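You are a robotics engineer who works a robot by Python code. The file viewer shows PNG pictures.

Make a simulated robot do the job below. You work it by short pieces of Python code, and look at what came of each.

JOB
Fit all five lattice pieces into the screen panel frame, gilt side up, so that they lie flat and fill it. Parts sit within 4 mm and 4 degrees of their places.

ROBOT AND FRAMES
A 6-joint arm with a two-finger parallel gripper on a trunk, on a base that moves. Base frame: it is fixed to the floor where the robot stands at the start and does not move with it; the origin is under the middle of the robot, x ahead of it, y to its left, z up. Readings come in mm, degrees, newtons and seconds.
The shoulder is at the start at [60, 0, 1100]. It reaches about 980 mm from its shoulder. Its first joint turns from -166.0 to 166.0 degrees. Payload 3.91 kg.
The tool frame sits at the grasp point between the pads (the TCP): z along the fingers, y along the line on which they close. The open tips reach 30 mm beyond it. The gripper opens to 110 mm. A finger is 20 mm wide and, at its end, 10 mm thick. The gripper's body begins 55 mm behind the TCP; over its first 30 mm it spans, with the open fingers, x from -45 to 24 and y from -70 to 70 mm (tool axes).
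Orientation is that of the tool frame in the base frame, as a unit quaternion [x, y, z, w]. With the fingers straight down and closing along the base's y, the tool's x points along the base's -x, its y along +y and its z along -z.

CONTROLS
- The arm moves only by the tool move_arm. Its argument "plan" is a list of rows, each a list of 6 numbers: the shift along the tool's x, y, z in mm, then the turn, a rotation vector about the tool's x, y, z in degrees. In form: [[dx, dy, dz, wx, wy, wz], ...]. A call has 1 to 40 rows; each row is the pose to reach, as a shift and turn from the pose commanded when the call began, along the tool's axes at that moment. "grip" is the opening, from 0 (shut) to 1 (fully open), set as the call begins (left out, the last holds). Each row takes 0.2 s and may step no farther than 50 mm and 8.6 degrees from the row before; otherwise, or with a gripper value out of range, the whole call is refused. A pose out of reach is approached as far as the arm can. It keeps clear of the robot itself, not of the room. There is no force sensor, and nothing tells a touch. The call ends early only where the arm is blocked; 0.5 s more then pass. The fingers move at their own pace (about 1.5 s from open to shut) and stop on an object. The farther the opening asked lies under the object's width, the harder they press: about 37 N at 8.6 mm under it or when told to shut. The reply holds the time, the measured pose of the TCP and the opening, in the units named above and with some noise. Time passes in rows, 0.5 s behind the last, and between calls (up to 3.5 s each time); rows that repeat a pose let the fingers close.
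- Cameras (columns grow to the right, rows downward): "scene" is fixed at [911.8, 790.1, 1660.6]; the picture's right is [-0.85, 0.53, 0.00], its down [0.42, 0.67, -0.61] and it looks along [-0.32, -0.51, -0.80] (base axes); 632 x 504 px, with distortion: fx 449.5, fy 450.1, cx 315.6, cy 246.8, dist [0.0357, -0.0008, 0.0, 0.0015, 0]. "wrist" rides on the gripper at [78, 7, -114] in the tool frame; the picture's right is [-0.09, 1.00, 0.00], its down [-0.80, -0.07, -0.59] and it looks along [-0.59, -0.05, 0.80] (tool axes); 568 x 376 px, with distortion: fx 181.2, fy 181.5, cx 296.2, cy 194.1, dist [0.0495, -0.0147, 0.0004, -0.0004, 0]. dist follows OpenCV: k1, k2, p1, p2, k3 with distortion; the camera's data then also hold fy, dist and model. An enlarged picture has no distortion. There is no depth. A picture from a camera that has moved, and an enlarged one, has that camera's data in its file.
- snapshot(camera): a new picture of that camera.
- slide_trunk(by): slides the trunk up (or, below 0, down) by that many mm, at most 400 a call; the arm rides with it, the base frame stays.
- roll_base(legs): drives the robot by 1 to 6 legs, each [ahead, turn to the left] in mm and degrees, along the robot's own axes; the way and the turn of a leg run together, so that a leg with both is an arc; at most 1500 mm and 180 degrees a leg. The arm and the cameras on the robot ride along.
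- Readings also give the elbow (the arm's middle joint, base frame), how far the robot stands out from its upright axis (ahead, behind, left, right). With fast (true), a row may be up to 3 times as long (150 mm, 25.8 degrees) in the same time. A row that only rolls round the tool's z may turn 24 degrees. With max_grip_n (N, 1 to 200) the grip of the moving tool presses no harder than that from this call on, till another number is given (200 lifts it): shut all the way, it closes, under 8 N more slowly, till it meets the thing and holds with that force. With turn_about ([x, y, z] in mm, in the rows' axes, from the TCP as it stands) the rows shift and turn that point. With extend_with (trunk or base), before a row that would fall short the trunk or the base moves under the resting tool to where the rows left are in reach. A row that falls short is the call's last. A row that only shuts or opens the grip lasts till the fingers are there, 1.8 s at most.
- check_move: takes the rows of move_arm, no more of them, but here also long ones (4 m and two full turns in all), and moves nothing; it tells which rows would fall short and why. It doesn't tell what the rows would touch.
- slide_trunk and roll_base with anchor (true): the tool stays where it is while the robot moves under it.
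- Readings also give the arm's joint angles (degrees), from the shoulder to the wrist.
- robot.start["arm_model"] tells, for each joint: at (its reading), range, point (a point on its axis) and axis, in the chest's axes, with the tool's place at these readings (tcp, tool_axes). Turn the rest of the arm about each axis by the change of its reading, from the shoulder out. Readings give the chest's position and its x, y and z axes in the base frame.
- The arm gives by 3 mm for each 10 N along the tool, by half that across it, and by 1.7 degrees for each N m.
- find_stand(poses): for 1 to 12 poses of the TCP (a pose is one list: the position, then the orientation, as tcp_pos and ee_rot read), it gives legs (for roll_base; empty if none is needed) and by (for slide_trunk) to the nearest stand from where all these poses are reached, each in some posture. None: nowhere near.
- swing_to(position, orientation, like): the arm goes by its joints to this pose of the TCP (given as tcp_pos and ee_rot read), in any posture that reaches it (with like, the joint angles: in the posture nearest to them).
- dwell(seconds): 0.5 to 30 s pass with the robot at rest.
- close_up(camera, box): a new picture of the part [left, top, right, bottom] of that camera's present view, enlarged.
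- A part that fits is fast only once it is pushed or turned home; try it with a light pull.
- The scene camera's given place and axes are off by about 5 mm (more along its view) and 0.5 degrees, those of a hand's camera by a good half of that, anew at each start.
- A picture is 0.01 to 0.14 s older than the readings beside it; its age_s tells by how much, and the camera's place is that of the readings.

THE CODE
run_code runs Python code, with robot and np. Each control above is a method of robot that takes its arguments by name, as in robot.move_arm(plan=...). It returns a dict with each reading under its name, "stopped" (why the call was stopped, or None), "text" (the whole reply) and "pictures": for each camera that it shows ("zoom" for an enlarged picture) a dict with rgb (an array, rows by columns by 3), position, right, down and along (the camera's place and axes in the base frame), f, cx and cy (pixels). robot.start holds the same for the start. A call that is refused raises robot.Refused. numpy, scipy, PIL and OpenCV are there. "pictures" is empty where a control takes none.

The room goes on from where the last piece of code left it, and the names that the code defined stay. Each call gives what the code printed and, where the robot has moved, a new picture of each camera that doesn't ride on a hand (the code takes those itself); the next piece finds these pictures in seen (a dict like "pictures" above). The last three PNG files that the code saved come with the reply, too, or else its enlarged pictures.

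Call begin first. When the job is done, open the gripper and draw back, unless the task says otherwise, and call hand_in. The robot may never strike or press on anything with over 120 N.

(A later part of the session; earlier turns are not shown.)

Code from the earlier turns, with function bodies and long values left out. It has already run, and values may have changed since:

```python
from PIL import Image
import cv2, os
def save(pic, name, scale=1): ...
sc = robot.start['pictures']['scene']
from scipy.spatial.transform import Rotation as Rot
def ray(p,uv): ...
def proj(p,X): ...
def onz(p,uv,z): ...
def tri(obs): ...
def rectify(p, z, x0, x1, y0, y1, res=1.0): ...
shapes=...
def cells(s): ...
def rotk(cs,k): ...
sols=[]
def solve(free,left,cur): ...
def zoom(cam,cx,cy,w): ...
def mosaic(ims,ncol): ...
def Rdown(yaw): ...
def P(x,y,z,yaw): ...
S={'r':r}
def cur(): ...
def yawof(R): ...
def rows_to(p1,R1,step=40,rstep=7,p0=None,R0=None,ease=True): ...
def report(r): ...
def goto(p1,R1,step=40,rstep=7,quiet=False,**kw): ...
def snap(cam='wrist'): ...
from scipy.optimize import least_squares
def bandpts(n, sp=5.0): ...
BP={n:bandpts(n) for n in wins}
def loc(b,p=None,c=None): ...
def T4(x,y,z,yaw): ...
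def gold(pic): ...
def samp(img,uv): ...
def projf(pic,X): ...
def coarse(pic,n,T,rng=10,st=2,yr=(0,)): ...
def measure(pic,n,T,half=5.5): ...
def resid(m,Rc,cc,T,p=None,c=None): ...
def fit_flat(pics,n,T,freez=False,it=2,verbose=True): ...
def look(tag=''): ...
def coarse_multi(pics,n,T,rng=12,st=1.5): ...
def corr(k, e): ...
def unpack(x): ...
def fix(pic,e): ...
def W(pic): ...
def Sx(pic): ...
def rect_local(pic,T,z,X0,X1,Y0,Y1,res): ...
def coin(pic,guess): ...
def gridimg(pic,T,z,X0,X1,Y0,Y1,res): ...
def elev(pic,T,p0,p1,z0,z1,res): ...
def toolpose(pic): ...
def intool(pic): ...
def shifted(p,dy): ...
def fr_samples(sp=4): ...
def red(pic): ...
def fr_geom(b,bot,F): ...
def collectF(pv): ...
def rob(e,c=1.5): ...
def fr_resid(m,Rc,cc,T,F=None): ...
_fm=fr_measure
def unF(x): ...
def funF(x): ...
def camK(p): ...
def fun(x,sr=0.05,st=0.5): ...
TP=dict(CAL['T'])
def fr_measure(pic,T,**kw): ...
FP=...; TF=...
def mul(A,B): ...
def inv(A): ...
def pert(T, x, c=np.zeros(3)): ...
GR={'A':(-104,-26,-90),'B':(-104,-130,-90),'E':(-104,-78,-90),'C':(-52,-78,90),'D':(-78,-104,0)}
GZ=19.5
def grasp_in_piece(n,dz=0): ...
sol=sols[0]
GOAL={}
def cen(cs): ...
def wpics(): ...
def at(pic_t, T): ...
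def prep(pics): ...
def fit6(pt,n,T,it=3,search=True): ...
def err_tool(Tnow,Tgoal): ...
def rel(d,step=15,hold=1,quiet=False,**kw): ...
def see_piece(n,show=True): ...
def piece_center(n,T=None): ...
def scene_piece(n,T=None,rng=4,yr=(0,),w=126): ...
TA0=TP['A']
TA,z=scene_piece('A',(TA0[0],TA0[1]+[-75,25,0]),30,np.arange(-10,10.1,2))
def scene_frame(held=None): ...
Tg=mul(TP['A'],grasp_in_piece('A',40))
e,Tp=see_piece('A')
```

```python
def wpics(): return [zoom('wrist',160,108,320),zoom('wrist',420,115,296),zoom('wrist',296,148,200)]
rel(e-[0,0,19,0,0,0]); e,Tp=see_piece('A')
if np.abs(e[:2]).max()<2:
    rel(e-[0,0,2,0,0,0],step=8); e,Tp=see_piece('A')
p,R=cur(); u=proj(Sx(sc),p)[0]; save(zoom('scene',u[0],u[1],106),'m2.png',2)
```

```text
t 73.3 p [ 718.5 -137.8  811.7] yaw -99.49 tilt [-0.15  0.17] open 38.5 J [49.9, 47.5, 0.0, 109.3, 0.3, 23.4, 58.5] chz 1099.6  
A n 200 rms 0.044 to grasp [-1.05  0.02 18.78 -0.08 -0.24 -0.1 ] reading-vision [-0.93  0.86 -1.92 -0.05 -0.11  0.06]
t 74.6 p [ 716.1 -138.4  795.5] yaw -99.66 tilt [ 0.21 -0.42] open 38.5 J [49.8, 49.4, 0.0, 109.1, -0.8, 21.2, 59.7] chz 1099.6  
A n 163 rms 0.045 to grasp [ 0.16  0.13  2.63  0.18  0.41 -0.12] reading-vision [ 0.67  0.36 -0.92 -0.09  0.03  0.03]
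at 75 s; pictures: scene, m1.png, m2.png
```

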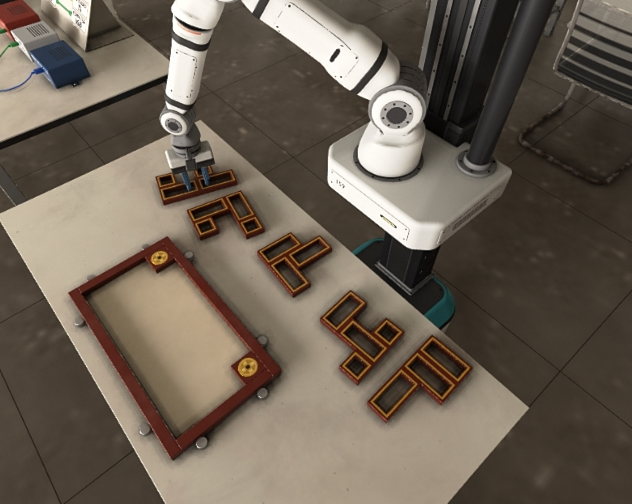

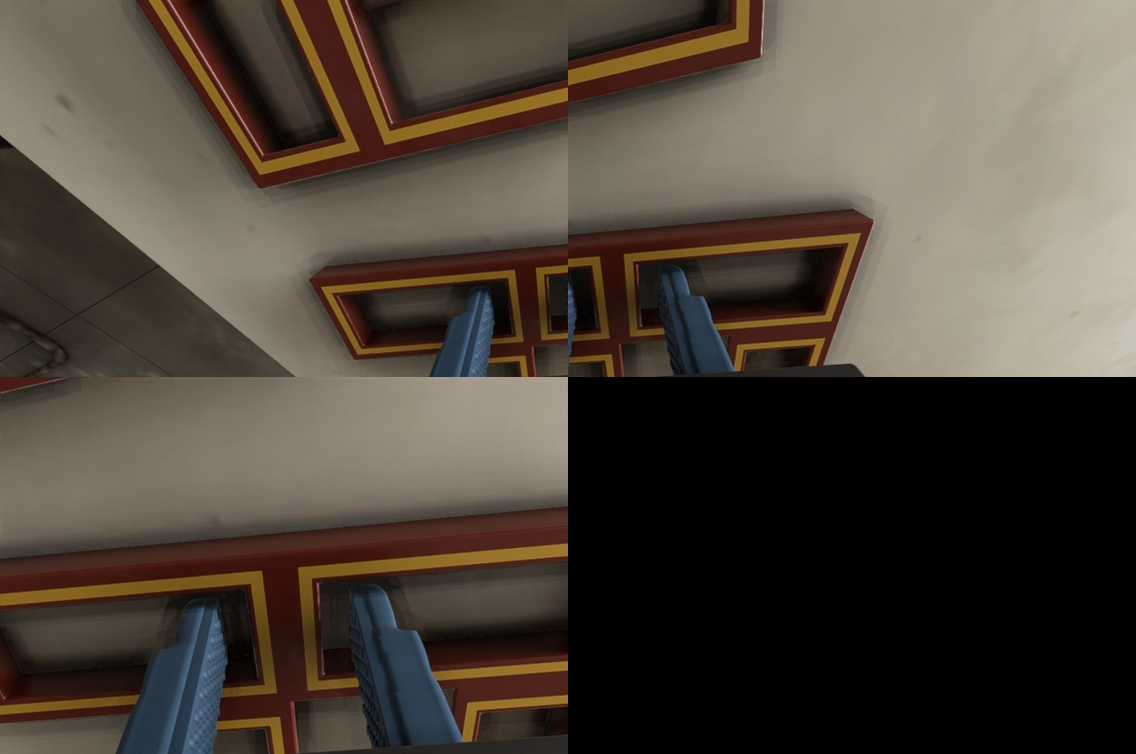

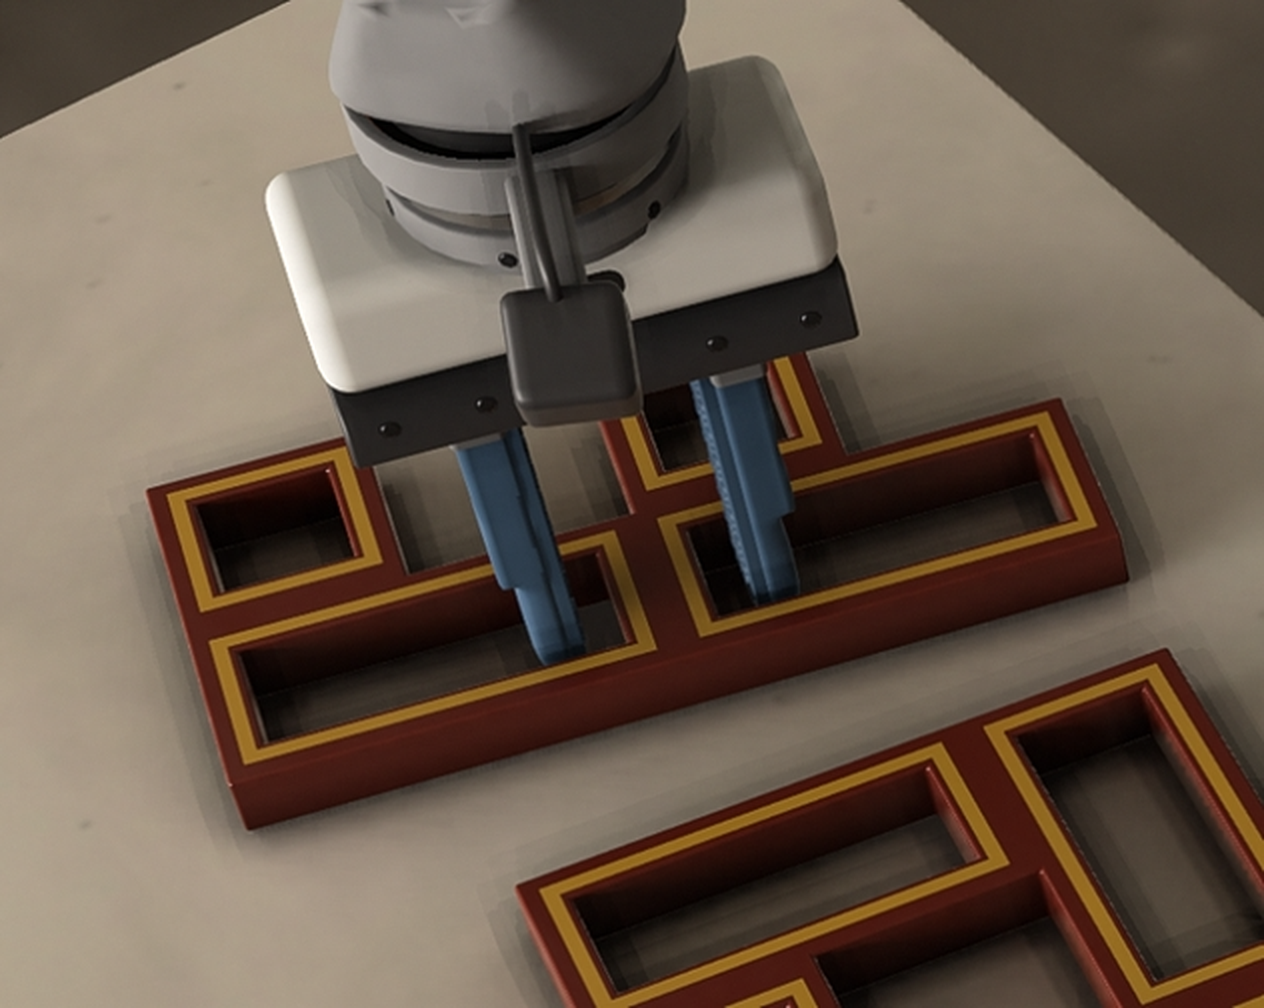

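```python
rel(e*[1,1,1,.5,.5,.5]); e,Tp=see_piece('A',False)
r=rel([0]*6,hold=5,grip=0,max_grip_n=40)
e,Tp=see_piece('A',False)
def in_hand(n,T0,show=True):
    pics=wpics(); pt=prep(pics); Th,cnt,rms=fit6(pt,n,T0)
    print(n,'in hand: n',cnt,'rms %.3f'%rms,'vs nominal',err_tool(inv(Th),grasp_in_piece(n)).round(2))
    if show: Image.fromarray(mosaic([p['rgb'] for p in pics],2)).save('m1.png')
    return Th
rel([0,0,-35,0,0,0],step=10); TH=in_hand('A',Tp)
```

```text
t 75.2 p [ 717.6 -136.8  793.3] yaw -99.49 tilt [ 0.05 -0.41] open 38.5 J [49.8, 49.8, 0.0, 108.9, -0.8, 21.0, 59.7] chz 1099.6  
A n 157 rms 0.044 to grasp [-0.13 -0.1   0.18  0.16  0.4  -0.12] reading-vision [ 0.71 -0.24  1.    0.05  0.02  0.02]
t 76.9 p [ 718.  -136.9  793. ] yaw -99.49 tilt [-0.41 -0.05] open 20.2 J [49.8, 49.9, 0.0, 108.5, -0.9, 21.7, 59.9] chz 1099.6  
A n 142 rms 0.046 to grasp [-0.03 -0.23 -0.56 -0.32  0.2  -0.03] reading-vision [0.6  0.57 1.28 0.01 0.02 0.15]
t 78.4 p [ 716.7 -138.1  826.9] yaw -99.49 tilt [-0.41 -0.05] open 20.2 J [49.8, 45.6, 0.0, 109.7, -0.8, 24.9, 59.7] chz 1099.6  
A in hand: n 142 rms 0.048 vs nominal [-0.03 -0.23 -0.57 -0.31  0.19 -0.03]
at 78 s; pictures: scene, m1.png
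```

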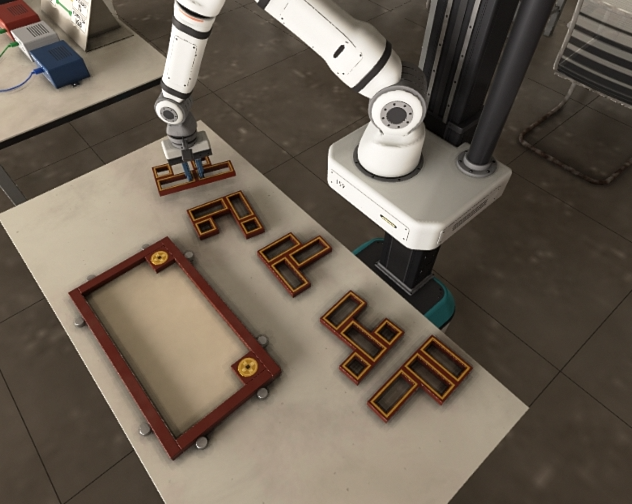

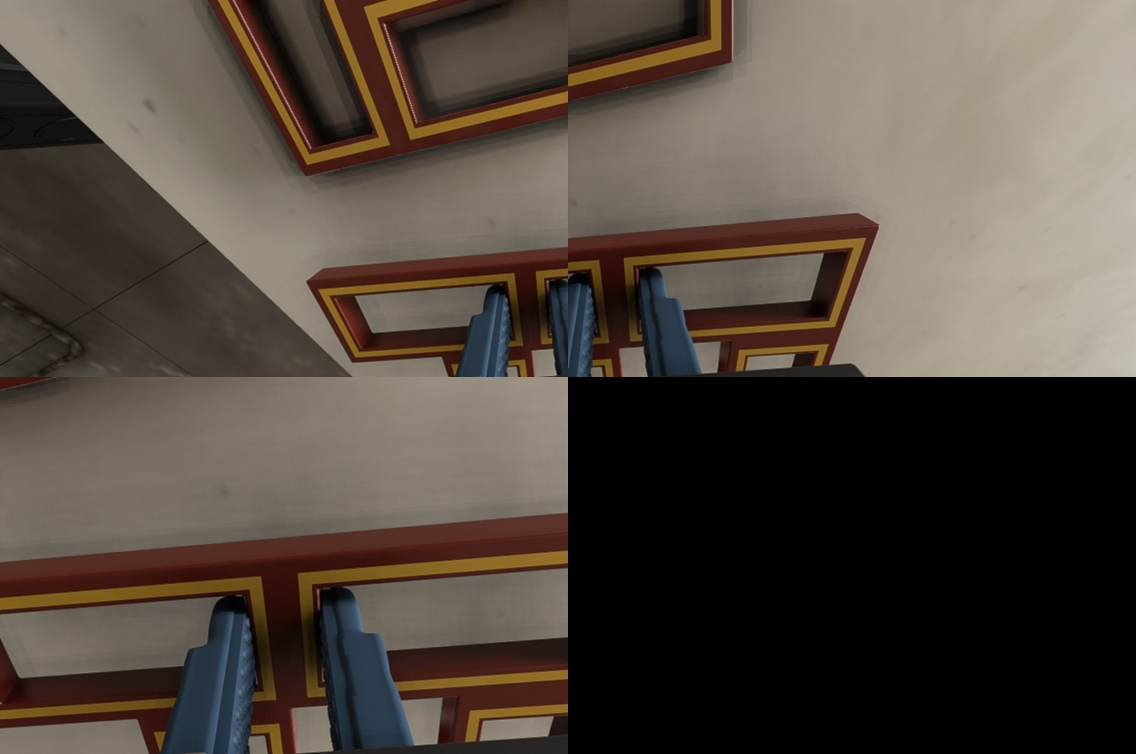

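```python
placed={}
def occl(n,Tp,Xw,cc,mg=5.):
    # True where the way from camera cc to points Xw passes piece n (pose Tp)
    Ti=inv(Tp); X=Ti[0].apply(Xw)+Ti[1]; o=Ti[0].apply(cc)+Ti[1]; X=np.atleast_2d(X); out=np.zeros(len(X),bool)
    for z in (0,-7.5,-15):
        lam=np.minimum((z-o[2])/(X[:,2]-o[2]),1); Q=o+(X-o)*lam[:,None]
        for r_,c_ in cells(shapes[n]):
            out|=(np.abs(Q[:,0]+(r_+.5)*52)<26+mg)&(np.abs(Q[:,1]+(c_+.5)*52)<26+mg)
    return out
def sub(m,keep):
    if keep.sum()<3: return None
    return {k:(a[keep] if isinstance(a,np.ndarray) else a) for k,a in m.items()}
def locate(n,TH,dz,show=True,use_scene=True,verbose=True):
    pics=wpics(); pt=prep(pics); Tr=toolpose(pics[0]); Tt=Tr
    if n: TH,cnt,rms=fit6(pt,n,TH,2)
    static={**{k:TP[k] for k in TP if k!=n and k not in placed},**placed}
    zs=None
    if n and use_scene:
        u=proj(Sx(sc),piece_center(n,mul(Tt,TH)))[0]; zs=Sx(zoom('scene',u[0],u[1],120))
    c0=np.array([0,0,20.])
    for it in range(3):
        obs=[]
        for p in pt:
            pw=at(p,Tt); k=camK(p); cc=pw['position']
            m=fr_measure(pw,TF)
            if m:
                X=TF[0].apply(fr_geom(m['b'],m['bot'],FP))+TF[1]; keep=np.ones(len(X),bool)
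                if n: keep&=~occl(n,mul(Tt,TH),X,cc)
                for q,Tq in placed.items(): keep&=~occl(q,Tq,X,cc,4)
                m=sub(m,keep)
                if m: obs.append(('F',m,k))
            for q,Tq in static.items():
                if q not in placed: continue
                m=measure(pw,q,Tq)
                if m and n: m=sub(m,~occl(n,mul(Tt,TH),Tq[0].apply(loc(m['b']))+Tq[1],cc))
                if m: obs.append((q,m,k))
        msn=measure(zs,n,mul(Tt,TH)) if zs is not None else None
        def f(x,sw=1.,parts=False):
            T=pert(Tt,x,c0); out={}
            for q,m,k in obs:
                Rc=T[0].apply(k[2]); cc=T[0].apply(k[3])+T[1]
                e=fr_resid(m,Rc,cc,TF) if q=='F' else resid(m,Rc,cc,static[q])
                out.setdefault(q,[]).append(e)
            if msn and sw: ks=camK(zs); out['S']=[resid(msn,ks[2],ks[3],mul(T,TH))]
            out={q:np.concatenate(a) for q,a in out.items()}
            if parts: return out
            d=err_tool(Tr,T)
            return np.concatenate([(0.4*rob(e/0.15) if q=='F' else 0.4*rob(e/0.08)) for q,e in out.items()]+[d/[.8,.8,.8,.06,.06,.06]])
        ow=least_squares(f,np.zeros(6),kwargs=dict(sw=0)); Tw=pert(Tt,ow.x,c0)
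        o=least_squares(f,np.zeros(6)); parts=f(o.x,parts=True); Tt=pert(Tt,o.x,c0)
    if show: Image.fromarray(mosaic([p['rgb'] for p in pics]+([cv2.resize(np.asarray(zs['rgb']).astype(np.uint8),(472,376))] if zs is not None else []),2)).save('m1.png')
    if not n: return Tt,pt
    Gw=mul(TF,(GOAL[n][0],GOAL[n][1]+[0,0,dz])); Tgoal=mul(Gw,inv(TH))
    e=err_tool(Tt,Tgoal); ew=err_tool(Tw,Tgoal)
    # offsets of the outline's corners, frame axes
    cs=np.array([[-(r_+a)*52,-(c_+b)*52,-15] for r_,c_ in cells(shapes[n]) for a in (0,1) for b in (0,1)],float)
    Tp=mul(inv(TF),mul(Tt,TH)); Q=Tp[0].apply(cs)+Tp[1]; D=Q-(GOAL[n][0].apply(cs)+GOAL[n][1])
    if verbose:
        print('  err',e.round(2),'| wrist only',ew.round(2),'|',{q:(len(a),round(float(np.median(np.abs(a))),2)) for q,a in parts.items()})
        print('  corners dX %.2f..%.2f dY %.2f..%.2f dZ %.2f..%.2f'%(D[:,0].min(),D[:,0].max(),D[:,1].min(),D[:,1].max(),D[:,2].min(),D[:,2].max()),'hand',err_tool(inv(TH),grasp_in_piece(n)).round(2),'read-vis',err_tool(Tt,Tr).round(2))
    S.update(TH=TH,Tt=Tt,D=D,zs=zs,pics=pics)
    return e
def carry(n,TH,dz=35):
    p,R=cur(); goto([p[0],p[1],870],R,step=25,quiet=True)
    Tg=mul(mul(TF,(GOAL[n][0],GOAL[n][1]+[0,0,dz])),inv(TH))
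    r=goto([Tg[1][0],Tg[1][1],870],Tg[0],step=30,rstep=6)
    if r['stopped']: return
    goto(Tg[1],Tg[0],step=15)
carry('A',TH); e=locate('A',TH,35)
```

```text
t 84.4 p [860.1 278.9 870.1] yaw 9.18 tilt [ 0.35 -0.09] open 20.2 J [-0.7, 42.6, 0.0, 105.4, -0.5, 31.6, 1.2] chz 1099.6  
t 85.7 p [857.3 278.5 830.8] yaw 8.49 tilt [ 0.36 -0.2 ] open 20.2 J [-0.7, 47.0, 0.0, 104.8, -0.6, 27.8, 1.9] chz 1099.6  
  err [-1.23  0.15 -0.03  0.05  0.14 -0.35] | wrist only [-0.14 -0.41 -0.21 -0.03  0.11 -0.51] | {'F': (236, 0.25), 'S': (86, 0.03)}
  corners dX -1.77..-0.50 dY -0.59..0.05 dZ 34.81..35.24 hand [-0.01 -0.21 -0.58 -0.27  0.22 -0.01] read-vis [-0.05  0.24 -0.65  0.11  0.07  0.16]
at 86 s; pictures: scene, m1.png
```

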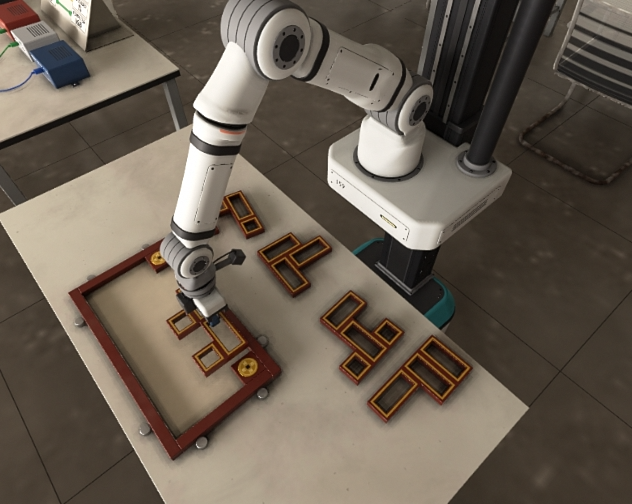

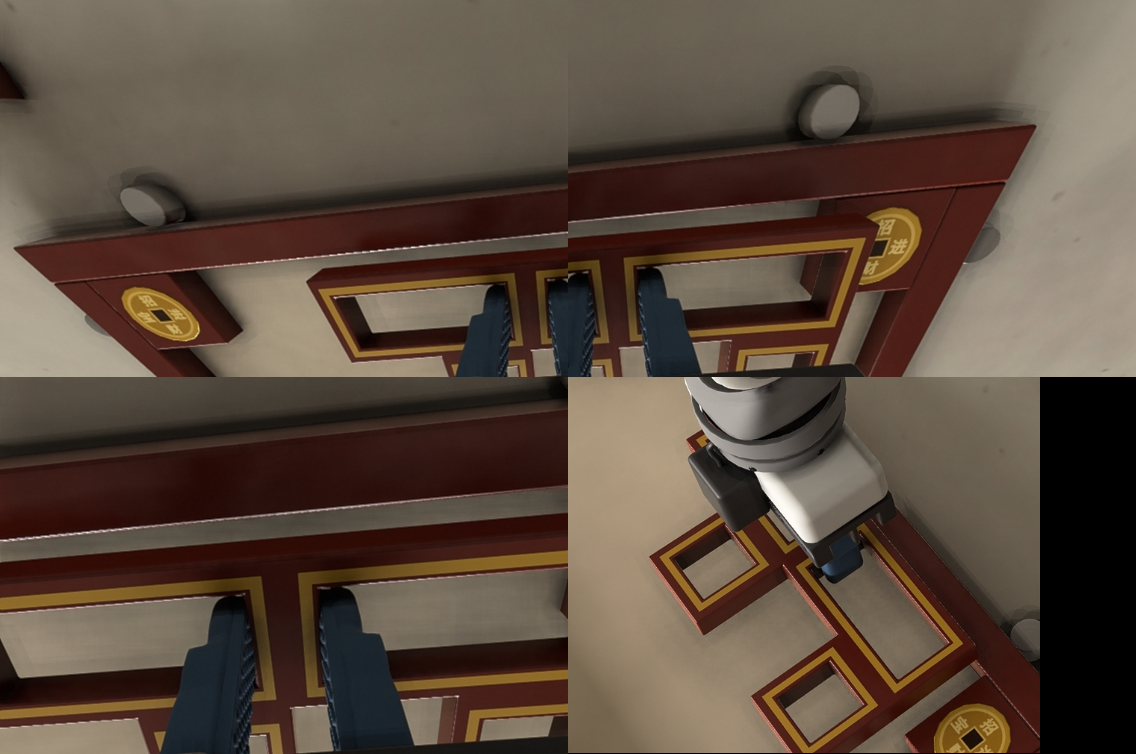

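```python
def classes(n):
    for p in prep(S['pics']):
        pw=at(p,S['Tt']); m=fr_measure(pw,TF)
        if not m: continue
        X=TF[0].apply(fr_geom(m['b'],m['bot'],FP))+TF[1]; m=sub(m,~occl(n,mul(S['Tt'],S['TH']),X,pw['position']))
        if not m: continue
        k=camK(pw); e=fr_resid(m,k[2],k[3],TF)
        key=[tuple(q) for q in np.c_[m['b'][:,2:5],m['bot']].astype(int).tolist()]
        print({q:(key.count(q),round(float(np.median(e[[kk==q for kk in key]])),2)) for q in sorted(set(key))})
classes('A')
def fr_measure(pic,T,**kw):
    m=_fm(pic,T,**kw)
    if not m: return None
    K,d,Rc,cc=camK(pic); v=m['v']@Rc@T[0].as_matrix(); tn=np.abs((v[:,:2]*m['b'][:,2:4]).sum(1)/v[:,2])
    keep=~(m['bot']&((tn<0.4)|(m['b'][:,4]==1)))
    if keep.sum()<3: return None
    m={k:a[keep] for k,a in m.items()}; m['f']=pic['f']; return m
e=locate('A',TH,35); classes('A')
rel(e+[0,0,16,0,0,0],step=6); e=locate('A',TH,19); classes('A')
```

```text
{(0, -1, 1, 0): (23, 0.02), (0, 1, 0, 1): (4, 0.03), (0, 1, 2, 1): (16, -0.22), (1, 0, 0, 0): (54, -0.85), (1, 0, 2, 0): (12, 0.03)}
{(0, -1, 0, 1): (15, -0.03), (0, -1, 2, 1): (1, -0.08), (0, 1, 1, 0): (33, 0.04), (1, 0, 0, 0): (29, -0.69), (1, 0, 2, 0): (4, 0.22)}
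{(1, 0, 0, 0): (45, -1.0)}
  err [-1.22  0.15 -0.03  0.05  0.14 -0.35] | wrist only [-0.14 -0.33 -0.19 -0.02  0.11 -0.51] | {'F': (230, 0.23), 'S': (86, 0.03)}
  corners dX -1.76..-0.50 dY -0.58..0.05 dZ 34.81..35.25 hand [-0.   -0.21 -0.58 -0.27  0.21 -0.01] read-vis [-0.04  0.24 -0.65  0.1   0.06  0.16]
{(0, -1, 1, 0): (23, 0.03), (0, 1, 0, 1): (2, -0.02), (0, 1, 2, 1): (12, -0.19), (1, 0, 0, 0): (54, -0.88), (1, 0, 2, 0): (12, -0.01)}
{(0, -1, 0, 1): (15, -0.05), (0, -1, 2, 1): (1, -0.04), (0, 1, 1, 0): (33, 0.05), (1, 0, 0, 0): (29, -0.66), (1, 0, 2, 0): (4, 0.21)}
{(1, 0, 0, 0): (45, -0.99)}
t 87.0 p [859.3 277.5 815.7] yaw 9.06 tilt [ 0.37 -0.32] open 20.2 J [-0.7, 48.9, 0.0, 104.3, -0.6, 26.5, 1.4] chz 1099.6  
  err [-0.56  0.45  0.11  0.05  0.    0.2 ] | wrist only [-0.27 -0.17 -0.09 -0.04 -0.03  0.18] | {'F': (110, 0.1), 'S': (86, 0.01)}
  corners dX -0.93..-0.19 dY -0.51..-0.14 dZ 19.01..19.21 hand [ 0.   -0.2  -0.57 -0.26  0.21 -0.01] read-vis [0.39 1.16 0.32 0.07 0.07 0.07]
{(0, -1, 1, 0): (17, 0.05), (0, 1, 0, 1): (1, 0.27), (0, 1, 2, 1): (12, -0.22), (1, 0, 0, 0): (17, -0.54), (1, 0, 2, 0): (11, -0.01)}
{(0, -1, 0, 1): (13, 0.08), (0, 1, 1, 0): (29, 0.03), (1, 0, 2, 0): (10, -0.0)}
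at 87 s; pictures: scene, m1.png
```

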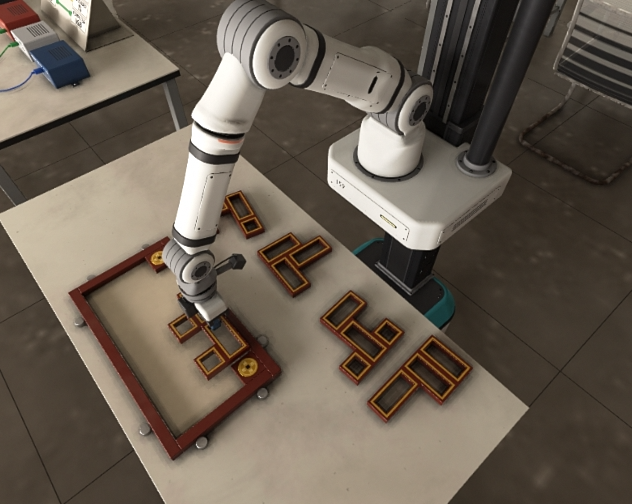

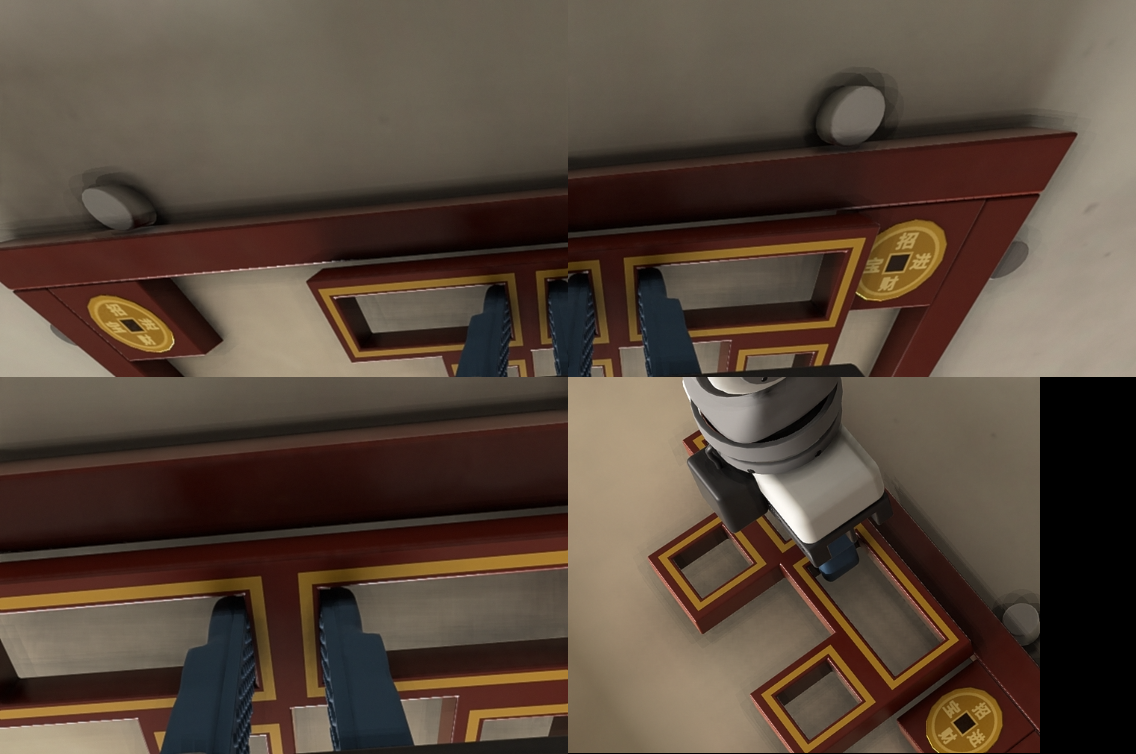

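```python
_fm2=fr_measure
def fr_measure(pic,T,**kw):
    m=_fm2(pic,T,**kw)
    if not m: return None
    return sub(m,~((m['b'][:,2]==1)&(m['b'][:,4]==0)&~m['bot']))
off=np.array([-0.6,-0.5,0,0,0,0])
rel(e+off+[0,0,1,0,0,0]); e=locate('A',TH,18)
rel((e+off)*[1,1,1,0,0,1]); e=locate('A',TH,18)
```

```text
t 87.7 p [859.1 277.1 815.8] yaw 9.06 tilt [ 0.37 -0.32] open 20.2 J [-0.6, 49.2, 0.0, 104.1, -0.6, 26.5, 1.3] chz 1099.6  
  err [0.31 1.05 0.36 0.06 0.05 0.19] | wrist only [0.3  0.91 0.32 0.04 0.03 0.21] | {'F': (96, 0.09), 'S': (86, 0.01)}
  corners dX -0.02..0.69 dY -1.10..-0.75 dZ 18.23..18.53 hand [ 0.   -0.22 -0.57 -0.27  0.21 -0.02] read-vis [ 0.5   0.21 -0.5  -0.01  0.05 -0.03]
t 88.2 p [860.2 278.1 813.3] yaw 8.60 tilt [ 0.13 -0.22] open 20.2 J [-0.7, 49.3, 0.0, 103.8, -0.7, 26.6, 2.0] chz 1099.6  
  err [ 1.01  0.53 -0.21  0.05 -0.04 -0.26] | wrist only [ 1.99  0.27 -0.22  0.02 -0.05 -0.4 ] | {'F': (96, 0.14), 'S': (86, 0.01)}
  corners dX 0.53..1.46 dY -0.85..-0.38 dZ 17.69..17.90 hand [-0.01 -0.21 -0.57 -0.26  0.22 -0.01] read-vis [-1.31  0.3  -0.34 -0.05  0.06  0.22]
at 88 s; pictures: scene, m1.png
```

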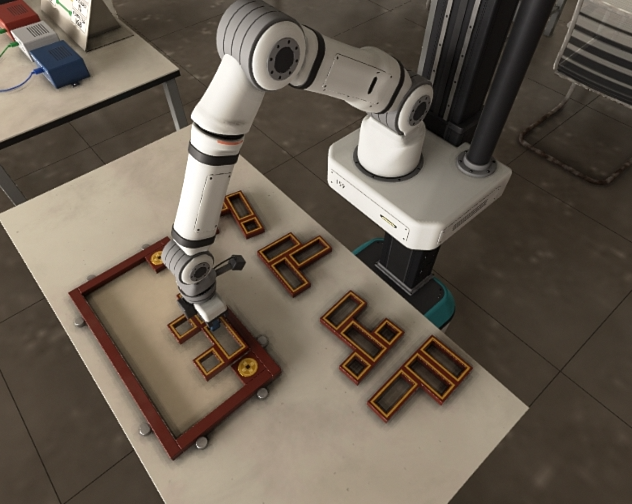

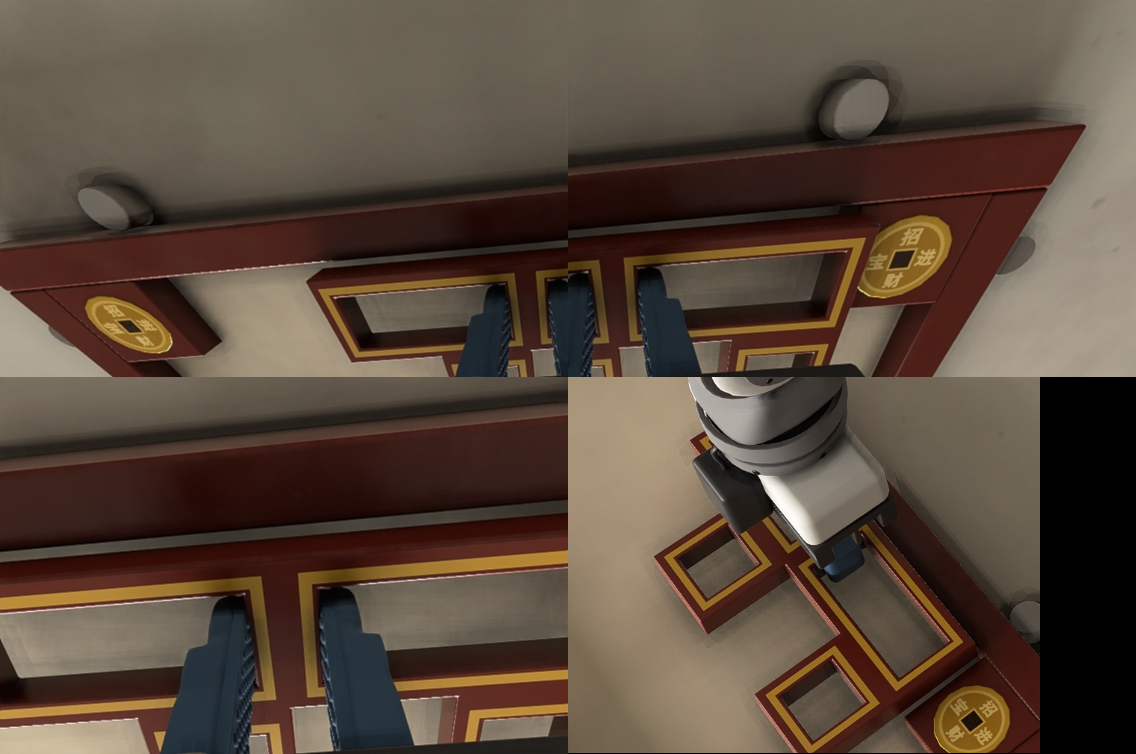

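```python
rel([0,0,6,0,0,0],step=3); e=locate('A',TH,12); classes('A')
rel([0,0,6,0,0,0],step=3); e=locate('A',TH,6); classes('A')
```

```text
t 89.4 p [861.  277.4 807.3] yaw 8.72 tilt [ 0.13 -0.22] open 20.2 J [-0.6, 50.1, 0.0, 103.6, -0.7, 26.1, 1.9] chz 1099.6  
  err [ 1.2   0.5  -0.4   0.04  0.04 -0.32] | wrist only [ 1.29  0.39 -0.44  0.02  0.03 -0.31] | {'F': (97, 0.09), 'S': (86, 0.01)}
  corners dX 0.65..1.80 dY -0.92..-0.34 dZ 11.52..11.73 hand [ 0.   -0.21 -0.58 -0.26  0.21 -0.01] read-vis [-0.99 -0.46 -0.06 -0.05  0.04  0.05]
{(0, -1, 1, 0): (12, -0.11), (0, 1, 0, 1): (2, 0.29), (0, 1, 2, 1): (18, -0.11), (1, 0, 2, 0): (11, -0.12)}
{(0, -1, 0, 1): (12, 0.09), (0, 1, 1, 0): (29, 0.05), (1, 0, 2, 0): (13, 0.03)}
t 90.5 p [860.9 278.6 802.2] yaw 8.72 tilt [ 0.13 -0.22] open 20.2 J [-0.7, 50.8, 0.0, 103.4, -0.7, 25.5, 2.0] chz 1099.6  
  err [ 1.35  0.15 -0.89  0.02  0.1  -0.32] | wrist only [ 1.48 -0.4  -1.02 -0.06  0.09 -0.36] | {'F': (84, 0.07), 'S': (86, 0.01)}
  corners dX 0.83..2.00 dY -0.59..0.00 dZ 5.03..5.30 hand [-0.   -0.2  -0.56 -0.25  0.21 -0.01] read-vis [-0.49  1.02 -1.46  0.07  0.02  0.07]
{(0, -1, 1, 0): (8, -0.01), (0, 1, 2, 1): (16, -0.11), (1, 0, 2, 0): (9, -0.09)}
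{(0, -1, 0, 1): (10, 0.11), (0, 1, 1, 0): (27, 0.03), (1, 0, 2, 0): (14, 0.03)}
at 91 s; pictures: scene, m1.png
```

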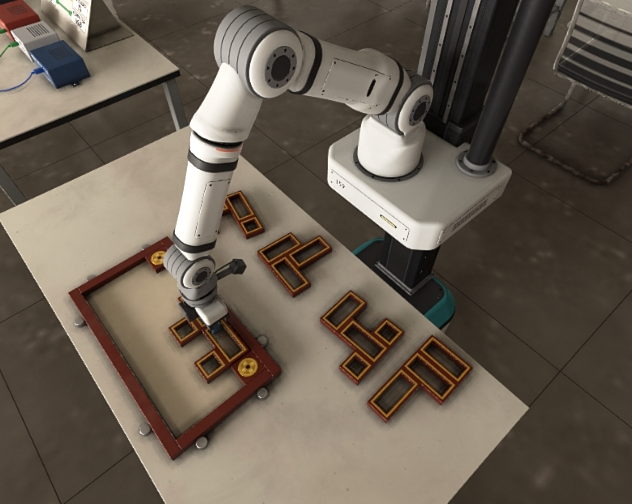

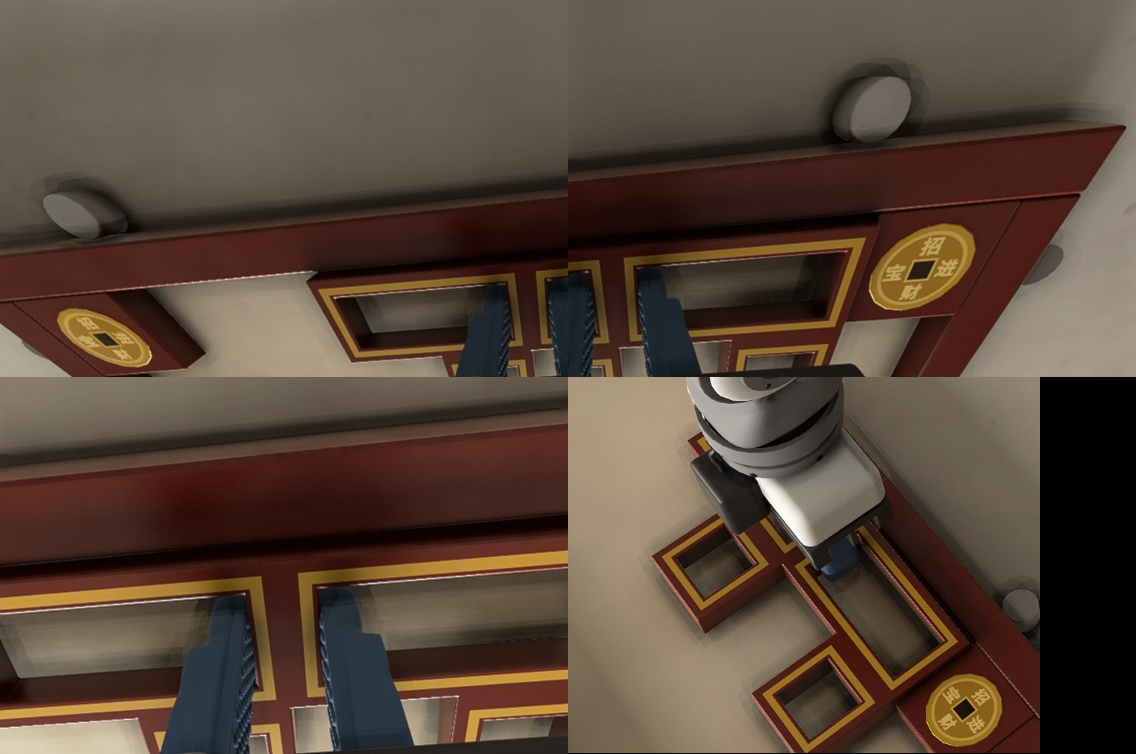

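```python
off=np.array([0.4,0.1,0,0,0,0])
rel((e+off)*[.8,.8,1,0,0,.6]+[0,0,4.5,0,0,0],step=3); e=locate('A',TH,1.5)
rel((e+off)*[.7,.7,1,0,0,.5]+[0,0,0.7,0,0,0],step=3); e=locate('A',TH,0.8)
```

```text
t 91.6 p [857.8 279.  797.4] yaw 8.60 tilt [ 0.13 -0.22] open 20.2 J [-0.8, 51.1, 0.0, 103.6, -0.7, 25.0, 2.1] chz 1099.6  
  err [ 0.13  0.06  0.19  0.07  0.1  -0.31] | wrist only [ 0.24 -0.41  0.1   0.    0.08 -0.25] | {'F': (72, 0.09), 'S': (86, 0.02)}
  corners dX -0.38..0.75 dY -0.44..0.12 dZ 1.51..1.97 hand [ 0.   -0.21 -0.57 -0.26  0.21 -0.02] read-vis [-0.01  0.67 -0.27  0.05  0.04 -0.05]
t 92.1 p [858.7 277.6 796.7] yaw 9.06 tilt [ 0.37 -0.32] open 20.2 J [-0.7, 51.2, 0.0, 103.6, -0.7, 25.0, 1.5] chz 1099.6  
  err [-0.61  0.21 -0.08  0.02  0.03  0.21] | wrist only [-0.57 -0.11 -0.13 -0.03  0.03  0.21] | {'F': (71, 0.06), 'S': (86, 0.01)}
  corners dX -0.99..-0.21 dY -0.30..0.09 dZ 0.68..0.78 hand [-0.   -0.21 -0.57 -0.25  0.22 -0.01] read-vis [ 0.76  0.36 -0.68  0.05  0.02  0.02]
at 92 s; pictures: scene, m1.png
```

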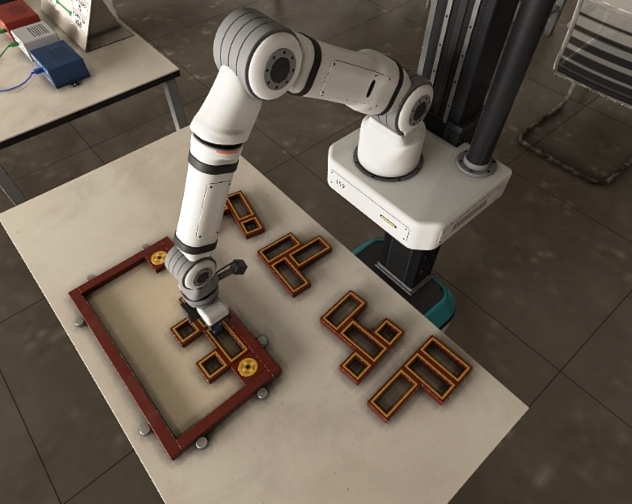

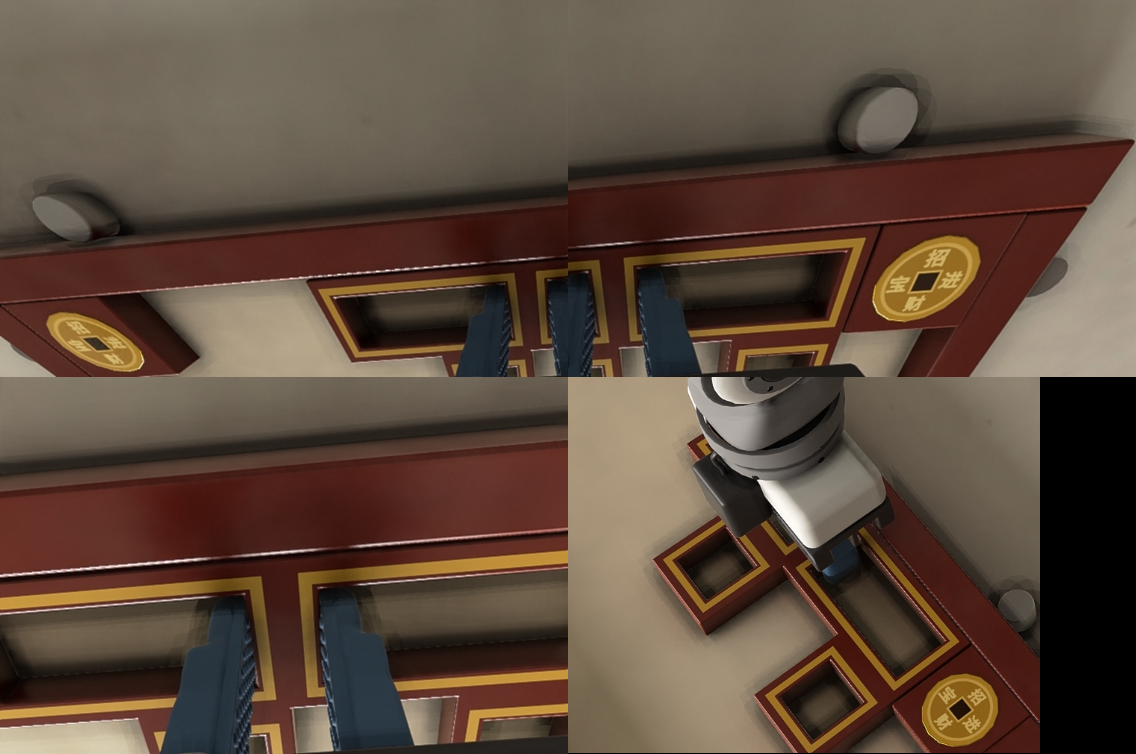

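```python
rel([0,0,0.9,0,0,0]); e=locate('A',TH,0,show=False)
def report_piece(n,T):
    cs=np.array([[-(r_+a)*52,-(c_+b)*52,0] for r_,c_ in cells(shapes[n]) for a in (0,1) for b in (0,1)],float)
    Tp=mul(inv(TF),T); D=Tp[0].apply(cs)+Tp[1]-(GOAL[n][0].apply(cs)+GOAL[n][1])
    print(n,'lies: dX %.2f..%.2f dY %.2f..%.2f dZ %.2f..%.2f'%(D[:,0].min(),D[:,0].max(),D[:,1].min(),D[:,1].max(),D[:,2].min(),D[:,2].max()),'rot',np.degrees((GOAL[n][0].inv()*Tp[0]).as_rotvec()).round(2))
rel([0]*6,hold=3,grip=34/110)
pt=prep(wpics()); Tp,cnt,rms=fit6(pt,'A',TH); print('after opening',err_tool(TH,Tp).round(2))
rel([0,0,-25,0,0,0],step=8); rel([0,0,-50,0,0,0],step=25)
# go over piece C
Tg=mul(TP['C'],grasp_in_piece('C',40)); goto([Tg[1][0],Tg[1][1],870],Tg[0],grip=38/110)
T,z=scene_piece('A',mul(TF,GOAL['A']),2); placed['A']=T; report_piece('A',T); save(z,'m1.png',2)
zs=scene_frame()
```

```text
t 92.7 p [858.8 277.7 796.5] yaw 9.06 tilt [ 0.37 -0.32] open 20.2 J [-0.7, 51.2, 0.0, 103.6, -0.6, 25.0, 1.4] chz 1099.7  
  err [-0.53  0.24  0.51  0.04  0.04  0.19] | wrist only [-0.52 -0.1   0.46 -0.01  0.04  0.18] | {'F': (66, 0.07), 'S': (86, 0.01)}
  corners dX -0.86..-0.17 dY -0.30..0.05 dZ 0.42..0.64 hand [ 0.   -0.2  -0.58 -0.24  0.22 -0.01] read-vis [ 0.72  0.42 -0.71  0.05  0.02  0.02]
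t 93.9 p [859.2 278.1 796.2] yaw 9.06 tilt [ 0.36 -0.2 ] open 34.1 J [-0.7, 51.3, 0.0, 103.5, -0.6, 25.0, 1.4] chz 1099.6  
after opening [ 0.01  0.13  0.16  0.01  0.08 -0.01]
t 95.4 p [859.7 278.5 821.1] yaw 9.06 tilt [ 0.36 -0.2 ] open 34.1 J [-0.7, 48.3, 0.0, 104.4, -0.5, 27.1, 1.3] chz 1099.7  
t 96.7 p [857.2 279.6 870.9] yaw 9.06 tilt [ 0.36 -0.2 ] open 34.1 J [-0.8, 42.5, 0.0, 105.4, -0.5, 31.9, 1.3] chz 1099.6  
t 100.2 p [630.2 222.7 869.8] yaw 94.94 tilt [ 0.01 -0.32] open 38.4 J [2.2, 27.0, 0.0, 146.7, -3.3, 6.3, -84.7] chz 1099.6  
A moved [-0.51 -0.42  0.  ] yaw 99.13 was 98.93
A lies: dX -0.89..-0.18 dY -0.49..-0.13 dZ -0.00..-0.00 rot [0.   0.   0.19]
frame shift [0.07 0.06 0.01] 313
at 100 s; pictures: scene, m1.png
```

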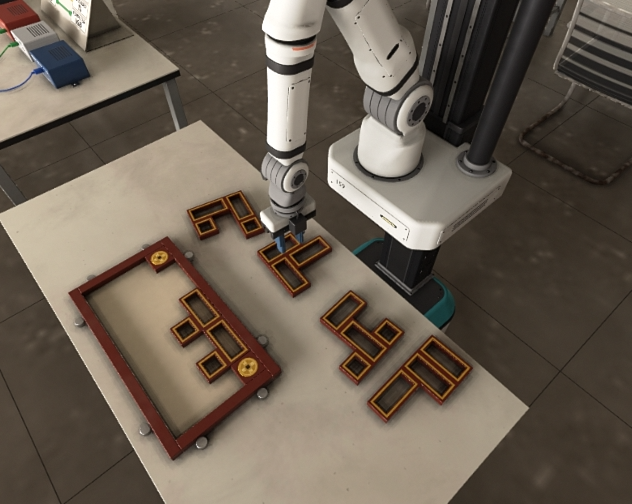

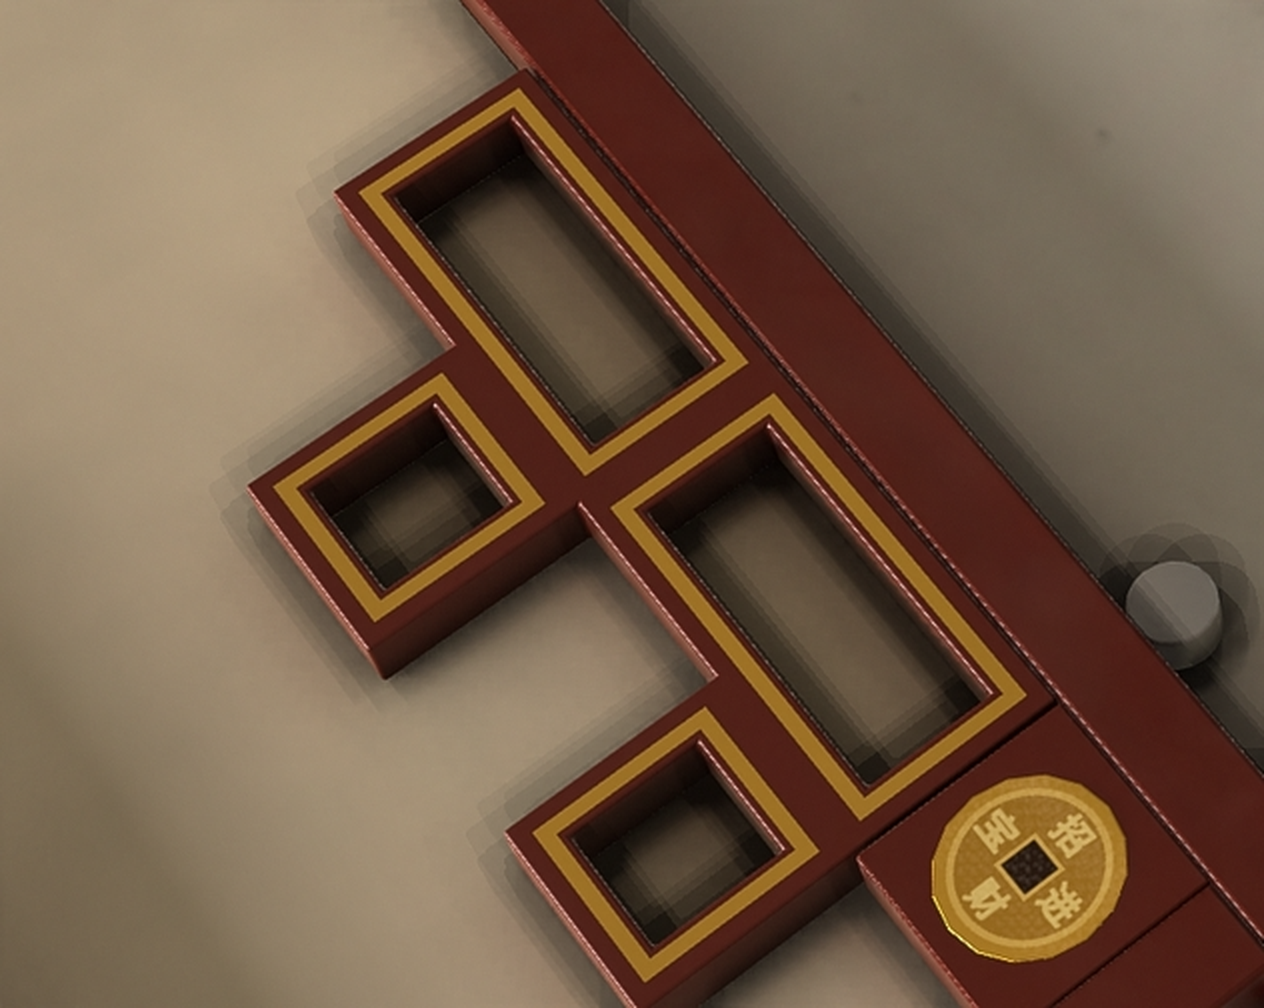

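```python
r=robot.roll_base(legs=[[-80,0]]); S['r']=r; print(r['text'])
S['r']=robot.dwell(seconds=1.0)
T,z=scene_piece('C'); 
Tg=mul(TP['C'],grasp_in_piece('C',40)); goto([Tg[1][0],Tg[1][1],870],Tg[0],step=25); goto(Tg[1],Tg[0],step=20)
e,Tp=see_piece('C')
```

```text
t: 101.7
tcp_pos: [548.8, 210.6, 869.7]
ee_rot: [0.738, -0.675, 0.001, 0.002]
opening: 38.4
joint angles: [2.1, 27.0, 0.0, 146.7, -3.1, 6.3, -84.7]
elbow: [471.5, 203.7, 1437.1]
trunk travel left (down, up): [-525.0, 85.0]
robot x, y, heading: [199.0, 164.1, 8.9]
stands out: [411.0, 260.0, 263.0, 263.0]
chest position: [199.7, 166.4, 1098.5]
chest axes: [[0.987, 0.1607, -0.0005], [-0.1607, 0.987, 0.0], [0.0005, 0.0001, 1.0]]
C moved [ 0.01  0.06 -0.01] yaw 4.95 was 4.94
t 104.3 p [630.8 223.5 871.4] yaw 95.11 tilt [-0.07 -0.25] open 38.4 J [1.5, 31.1, 0.0, 133.2, -1.3, 15.7, -86.0] chz 1098.5  
t 105.4 p [628.7 224.6 834.6] yaw 94.54 tilt [0.16 0.01] open 38.4 J [1.6, 37.0, 0.0, 132.9, 0.1, 9.9, -87.0] chz 1098.5  
C n 260 rms 0.043 to grasp [ 1.61 -0.11 40.75 -0.17  0.05 -0.41] reading-vision [ 0.16  0.95  1.58 -0.01  0.13 -0.01]
at 105 s; pictures: scene, m1.png
```

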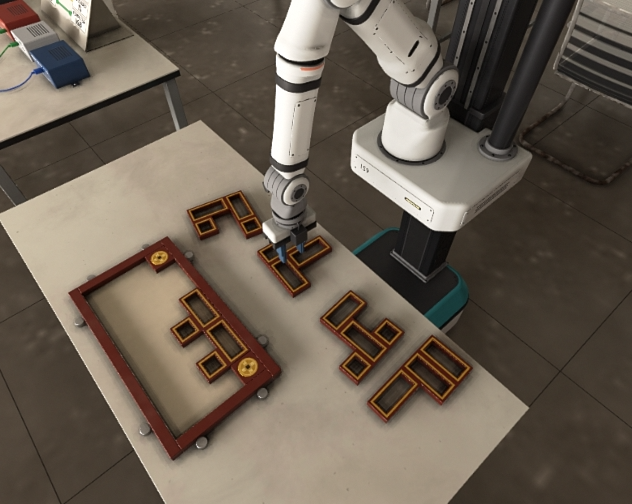

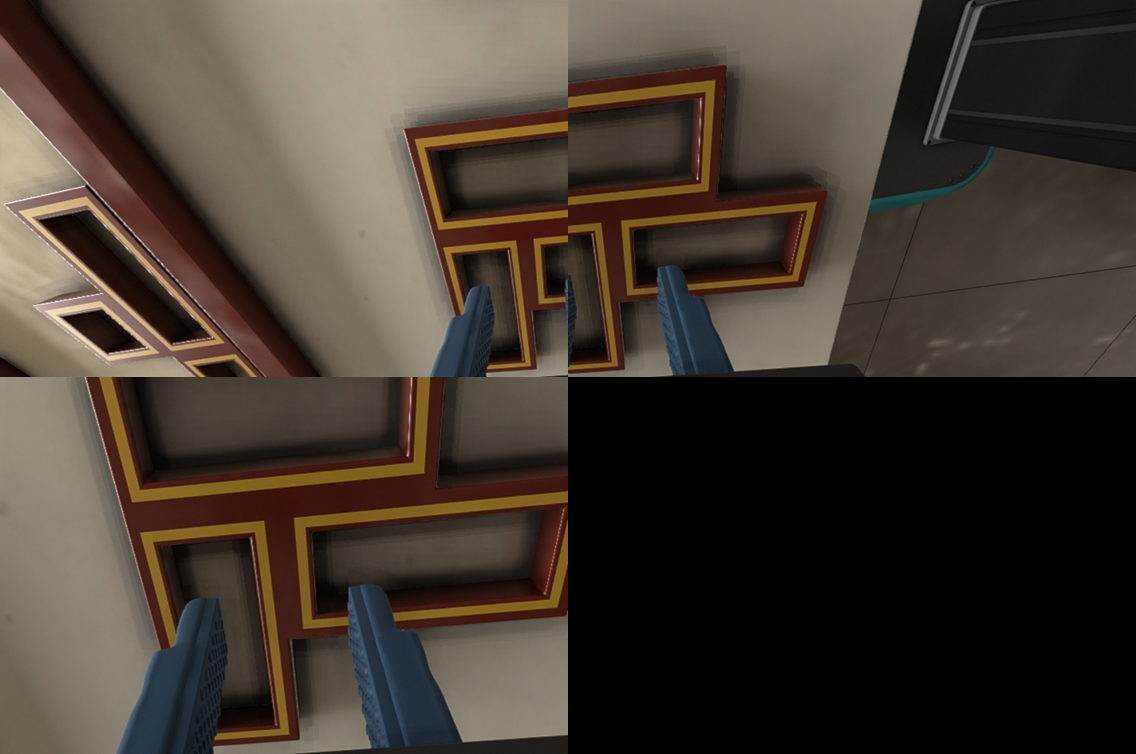

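```python
rel([0,0,-120,0,0,0],step=30)
r=robot.slide_trunk(by=-90); S['r']=r; report(r)
goto(Tg[1],Tg[0],step=15)
e,Tp=see_piece('C',False)
def descend(n,e):
    rel(e-[0,0,19,0,0,0]); e,Tp=see_piece(n,False)
    assert np.abs(e[:2]).max()<2.5 and abs(e[5])<1.5
    rel(e*[1,1,1,.5,.5,.5]-[0,0,2.5,0,0,0],step=8); e,Tp=see_piece(n,False)
    assert np.abs(e[:2]).max()<2.5 and 0<e[2]<5
    rel(e*[.7,.7,1,.5,.5,.5]-[0,0,0.3,0,0,0]); e,Tp=see_piece(n)
    return e,Tp
e,Tp=descend('C',e)
```

```text
t 106.9 p [628.  225.2 953.2] yaw 94.54 tilt [0.32 0.01] open 38.4 J [1.7, 18.7, 0.0, 133.0, 0.0, 28.0, -86.9] chz 1098.5  
t 108.6 p [626.6 224.9 863.5] yaw 94.54 tilt [0.16 0.01] open 38.4 J [1.7, 19.2, 0.0, 133.0, 0.0, 27.6, -87.0] chz 1011.7  
t 109.7 p [631.9 223.6 834.4] yaw 94.78 tilt [0.16 0.01] open 38.4 J [1.9, 23.6, 0.0, 133.2, 0.1, 23.0, -87.7] chz 1011.7  
C n 262 rms 0.044 to grasp [-0.06  2.4  40.44 -0.16  0.04  0.07] reading-vision [-0.89  0.45  0.18  0.09  0.06  0.02]
t 110.8 p [631.1 223.5 812.1] yaw 95.11 tilt [-0.25  0.23] open 38.4 J [2.0, 26.8, 0.0, 133.4, 1.0, 20.0, -88.7] chz 1011.7  
C n 234 rms 0.036 to grasp [ 0.31 -0.03 18.56  0.28  0.32  0.08] reading-vision [ 0.48 -0.02  0.    0.06  0.01  0.08]
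t 112.1 p [628.3 222.3 796.3] yaw 95.11 tilt [-0.25  0.23] open 38.4 J [2.2, 29.3, 0.0, 133.5, 1.1, 17.4, -89.0] chz 1011.7  
C n 191 rms 0.036 to grasp [-0.77 -0.24  2.54  0.25  0.31  0.08] reading-vision [ 0.08 -0.23 -0.53  0.07 -0.    0.01]
t 112.6 p [628.6 223.1 795.3] yaw 94.94 tilt [0.24 0.09] open 38.4 J [1.8, 29.4, 0.0, 133.6, 0.0, 16.8, -87.6] chz 1011.7  
C n 191 rms 0.036 to grasp [-0.21 -0.28  0.94 -0.1  -0.01  0.09] reading-vision [-0.25 -0.31 -0.47  0.12  0.12  0.02]
at 113 s; pictures: scene, m1.png
```

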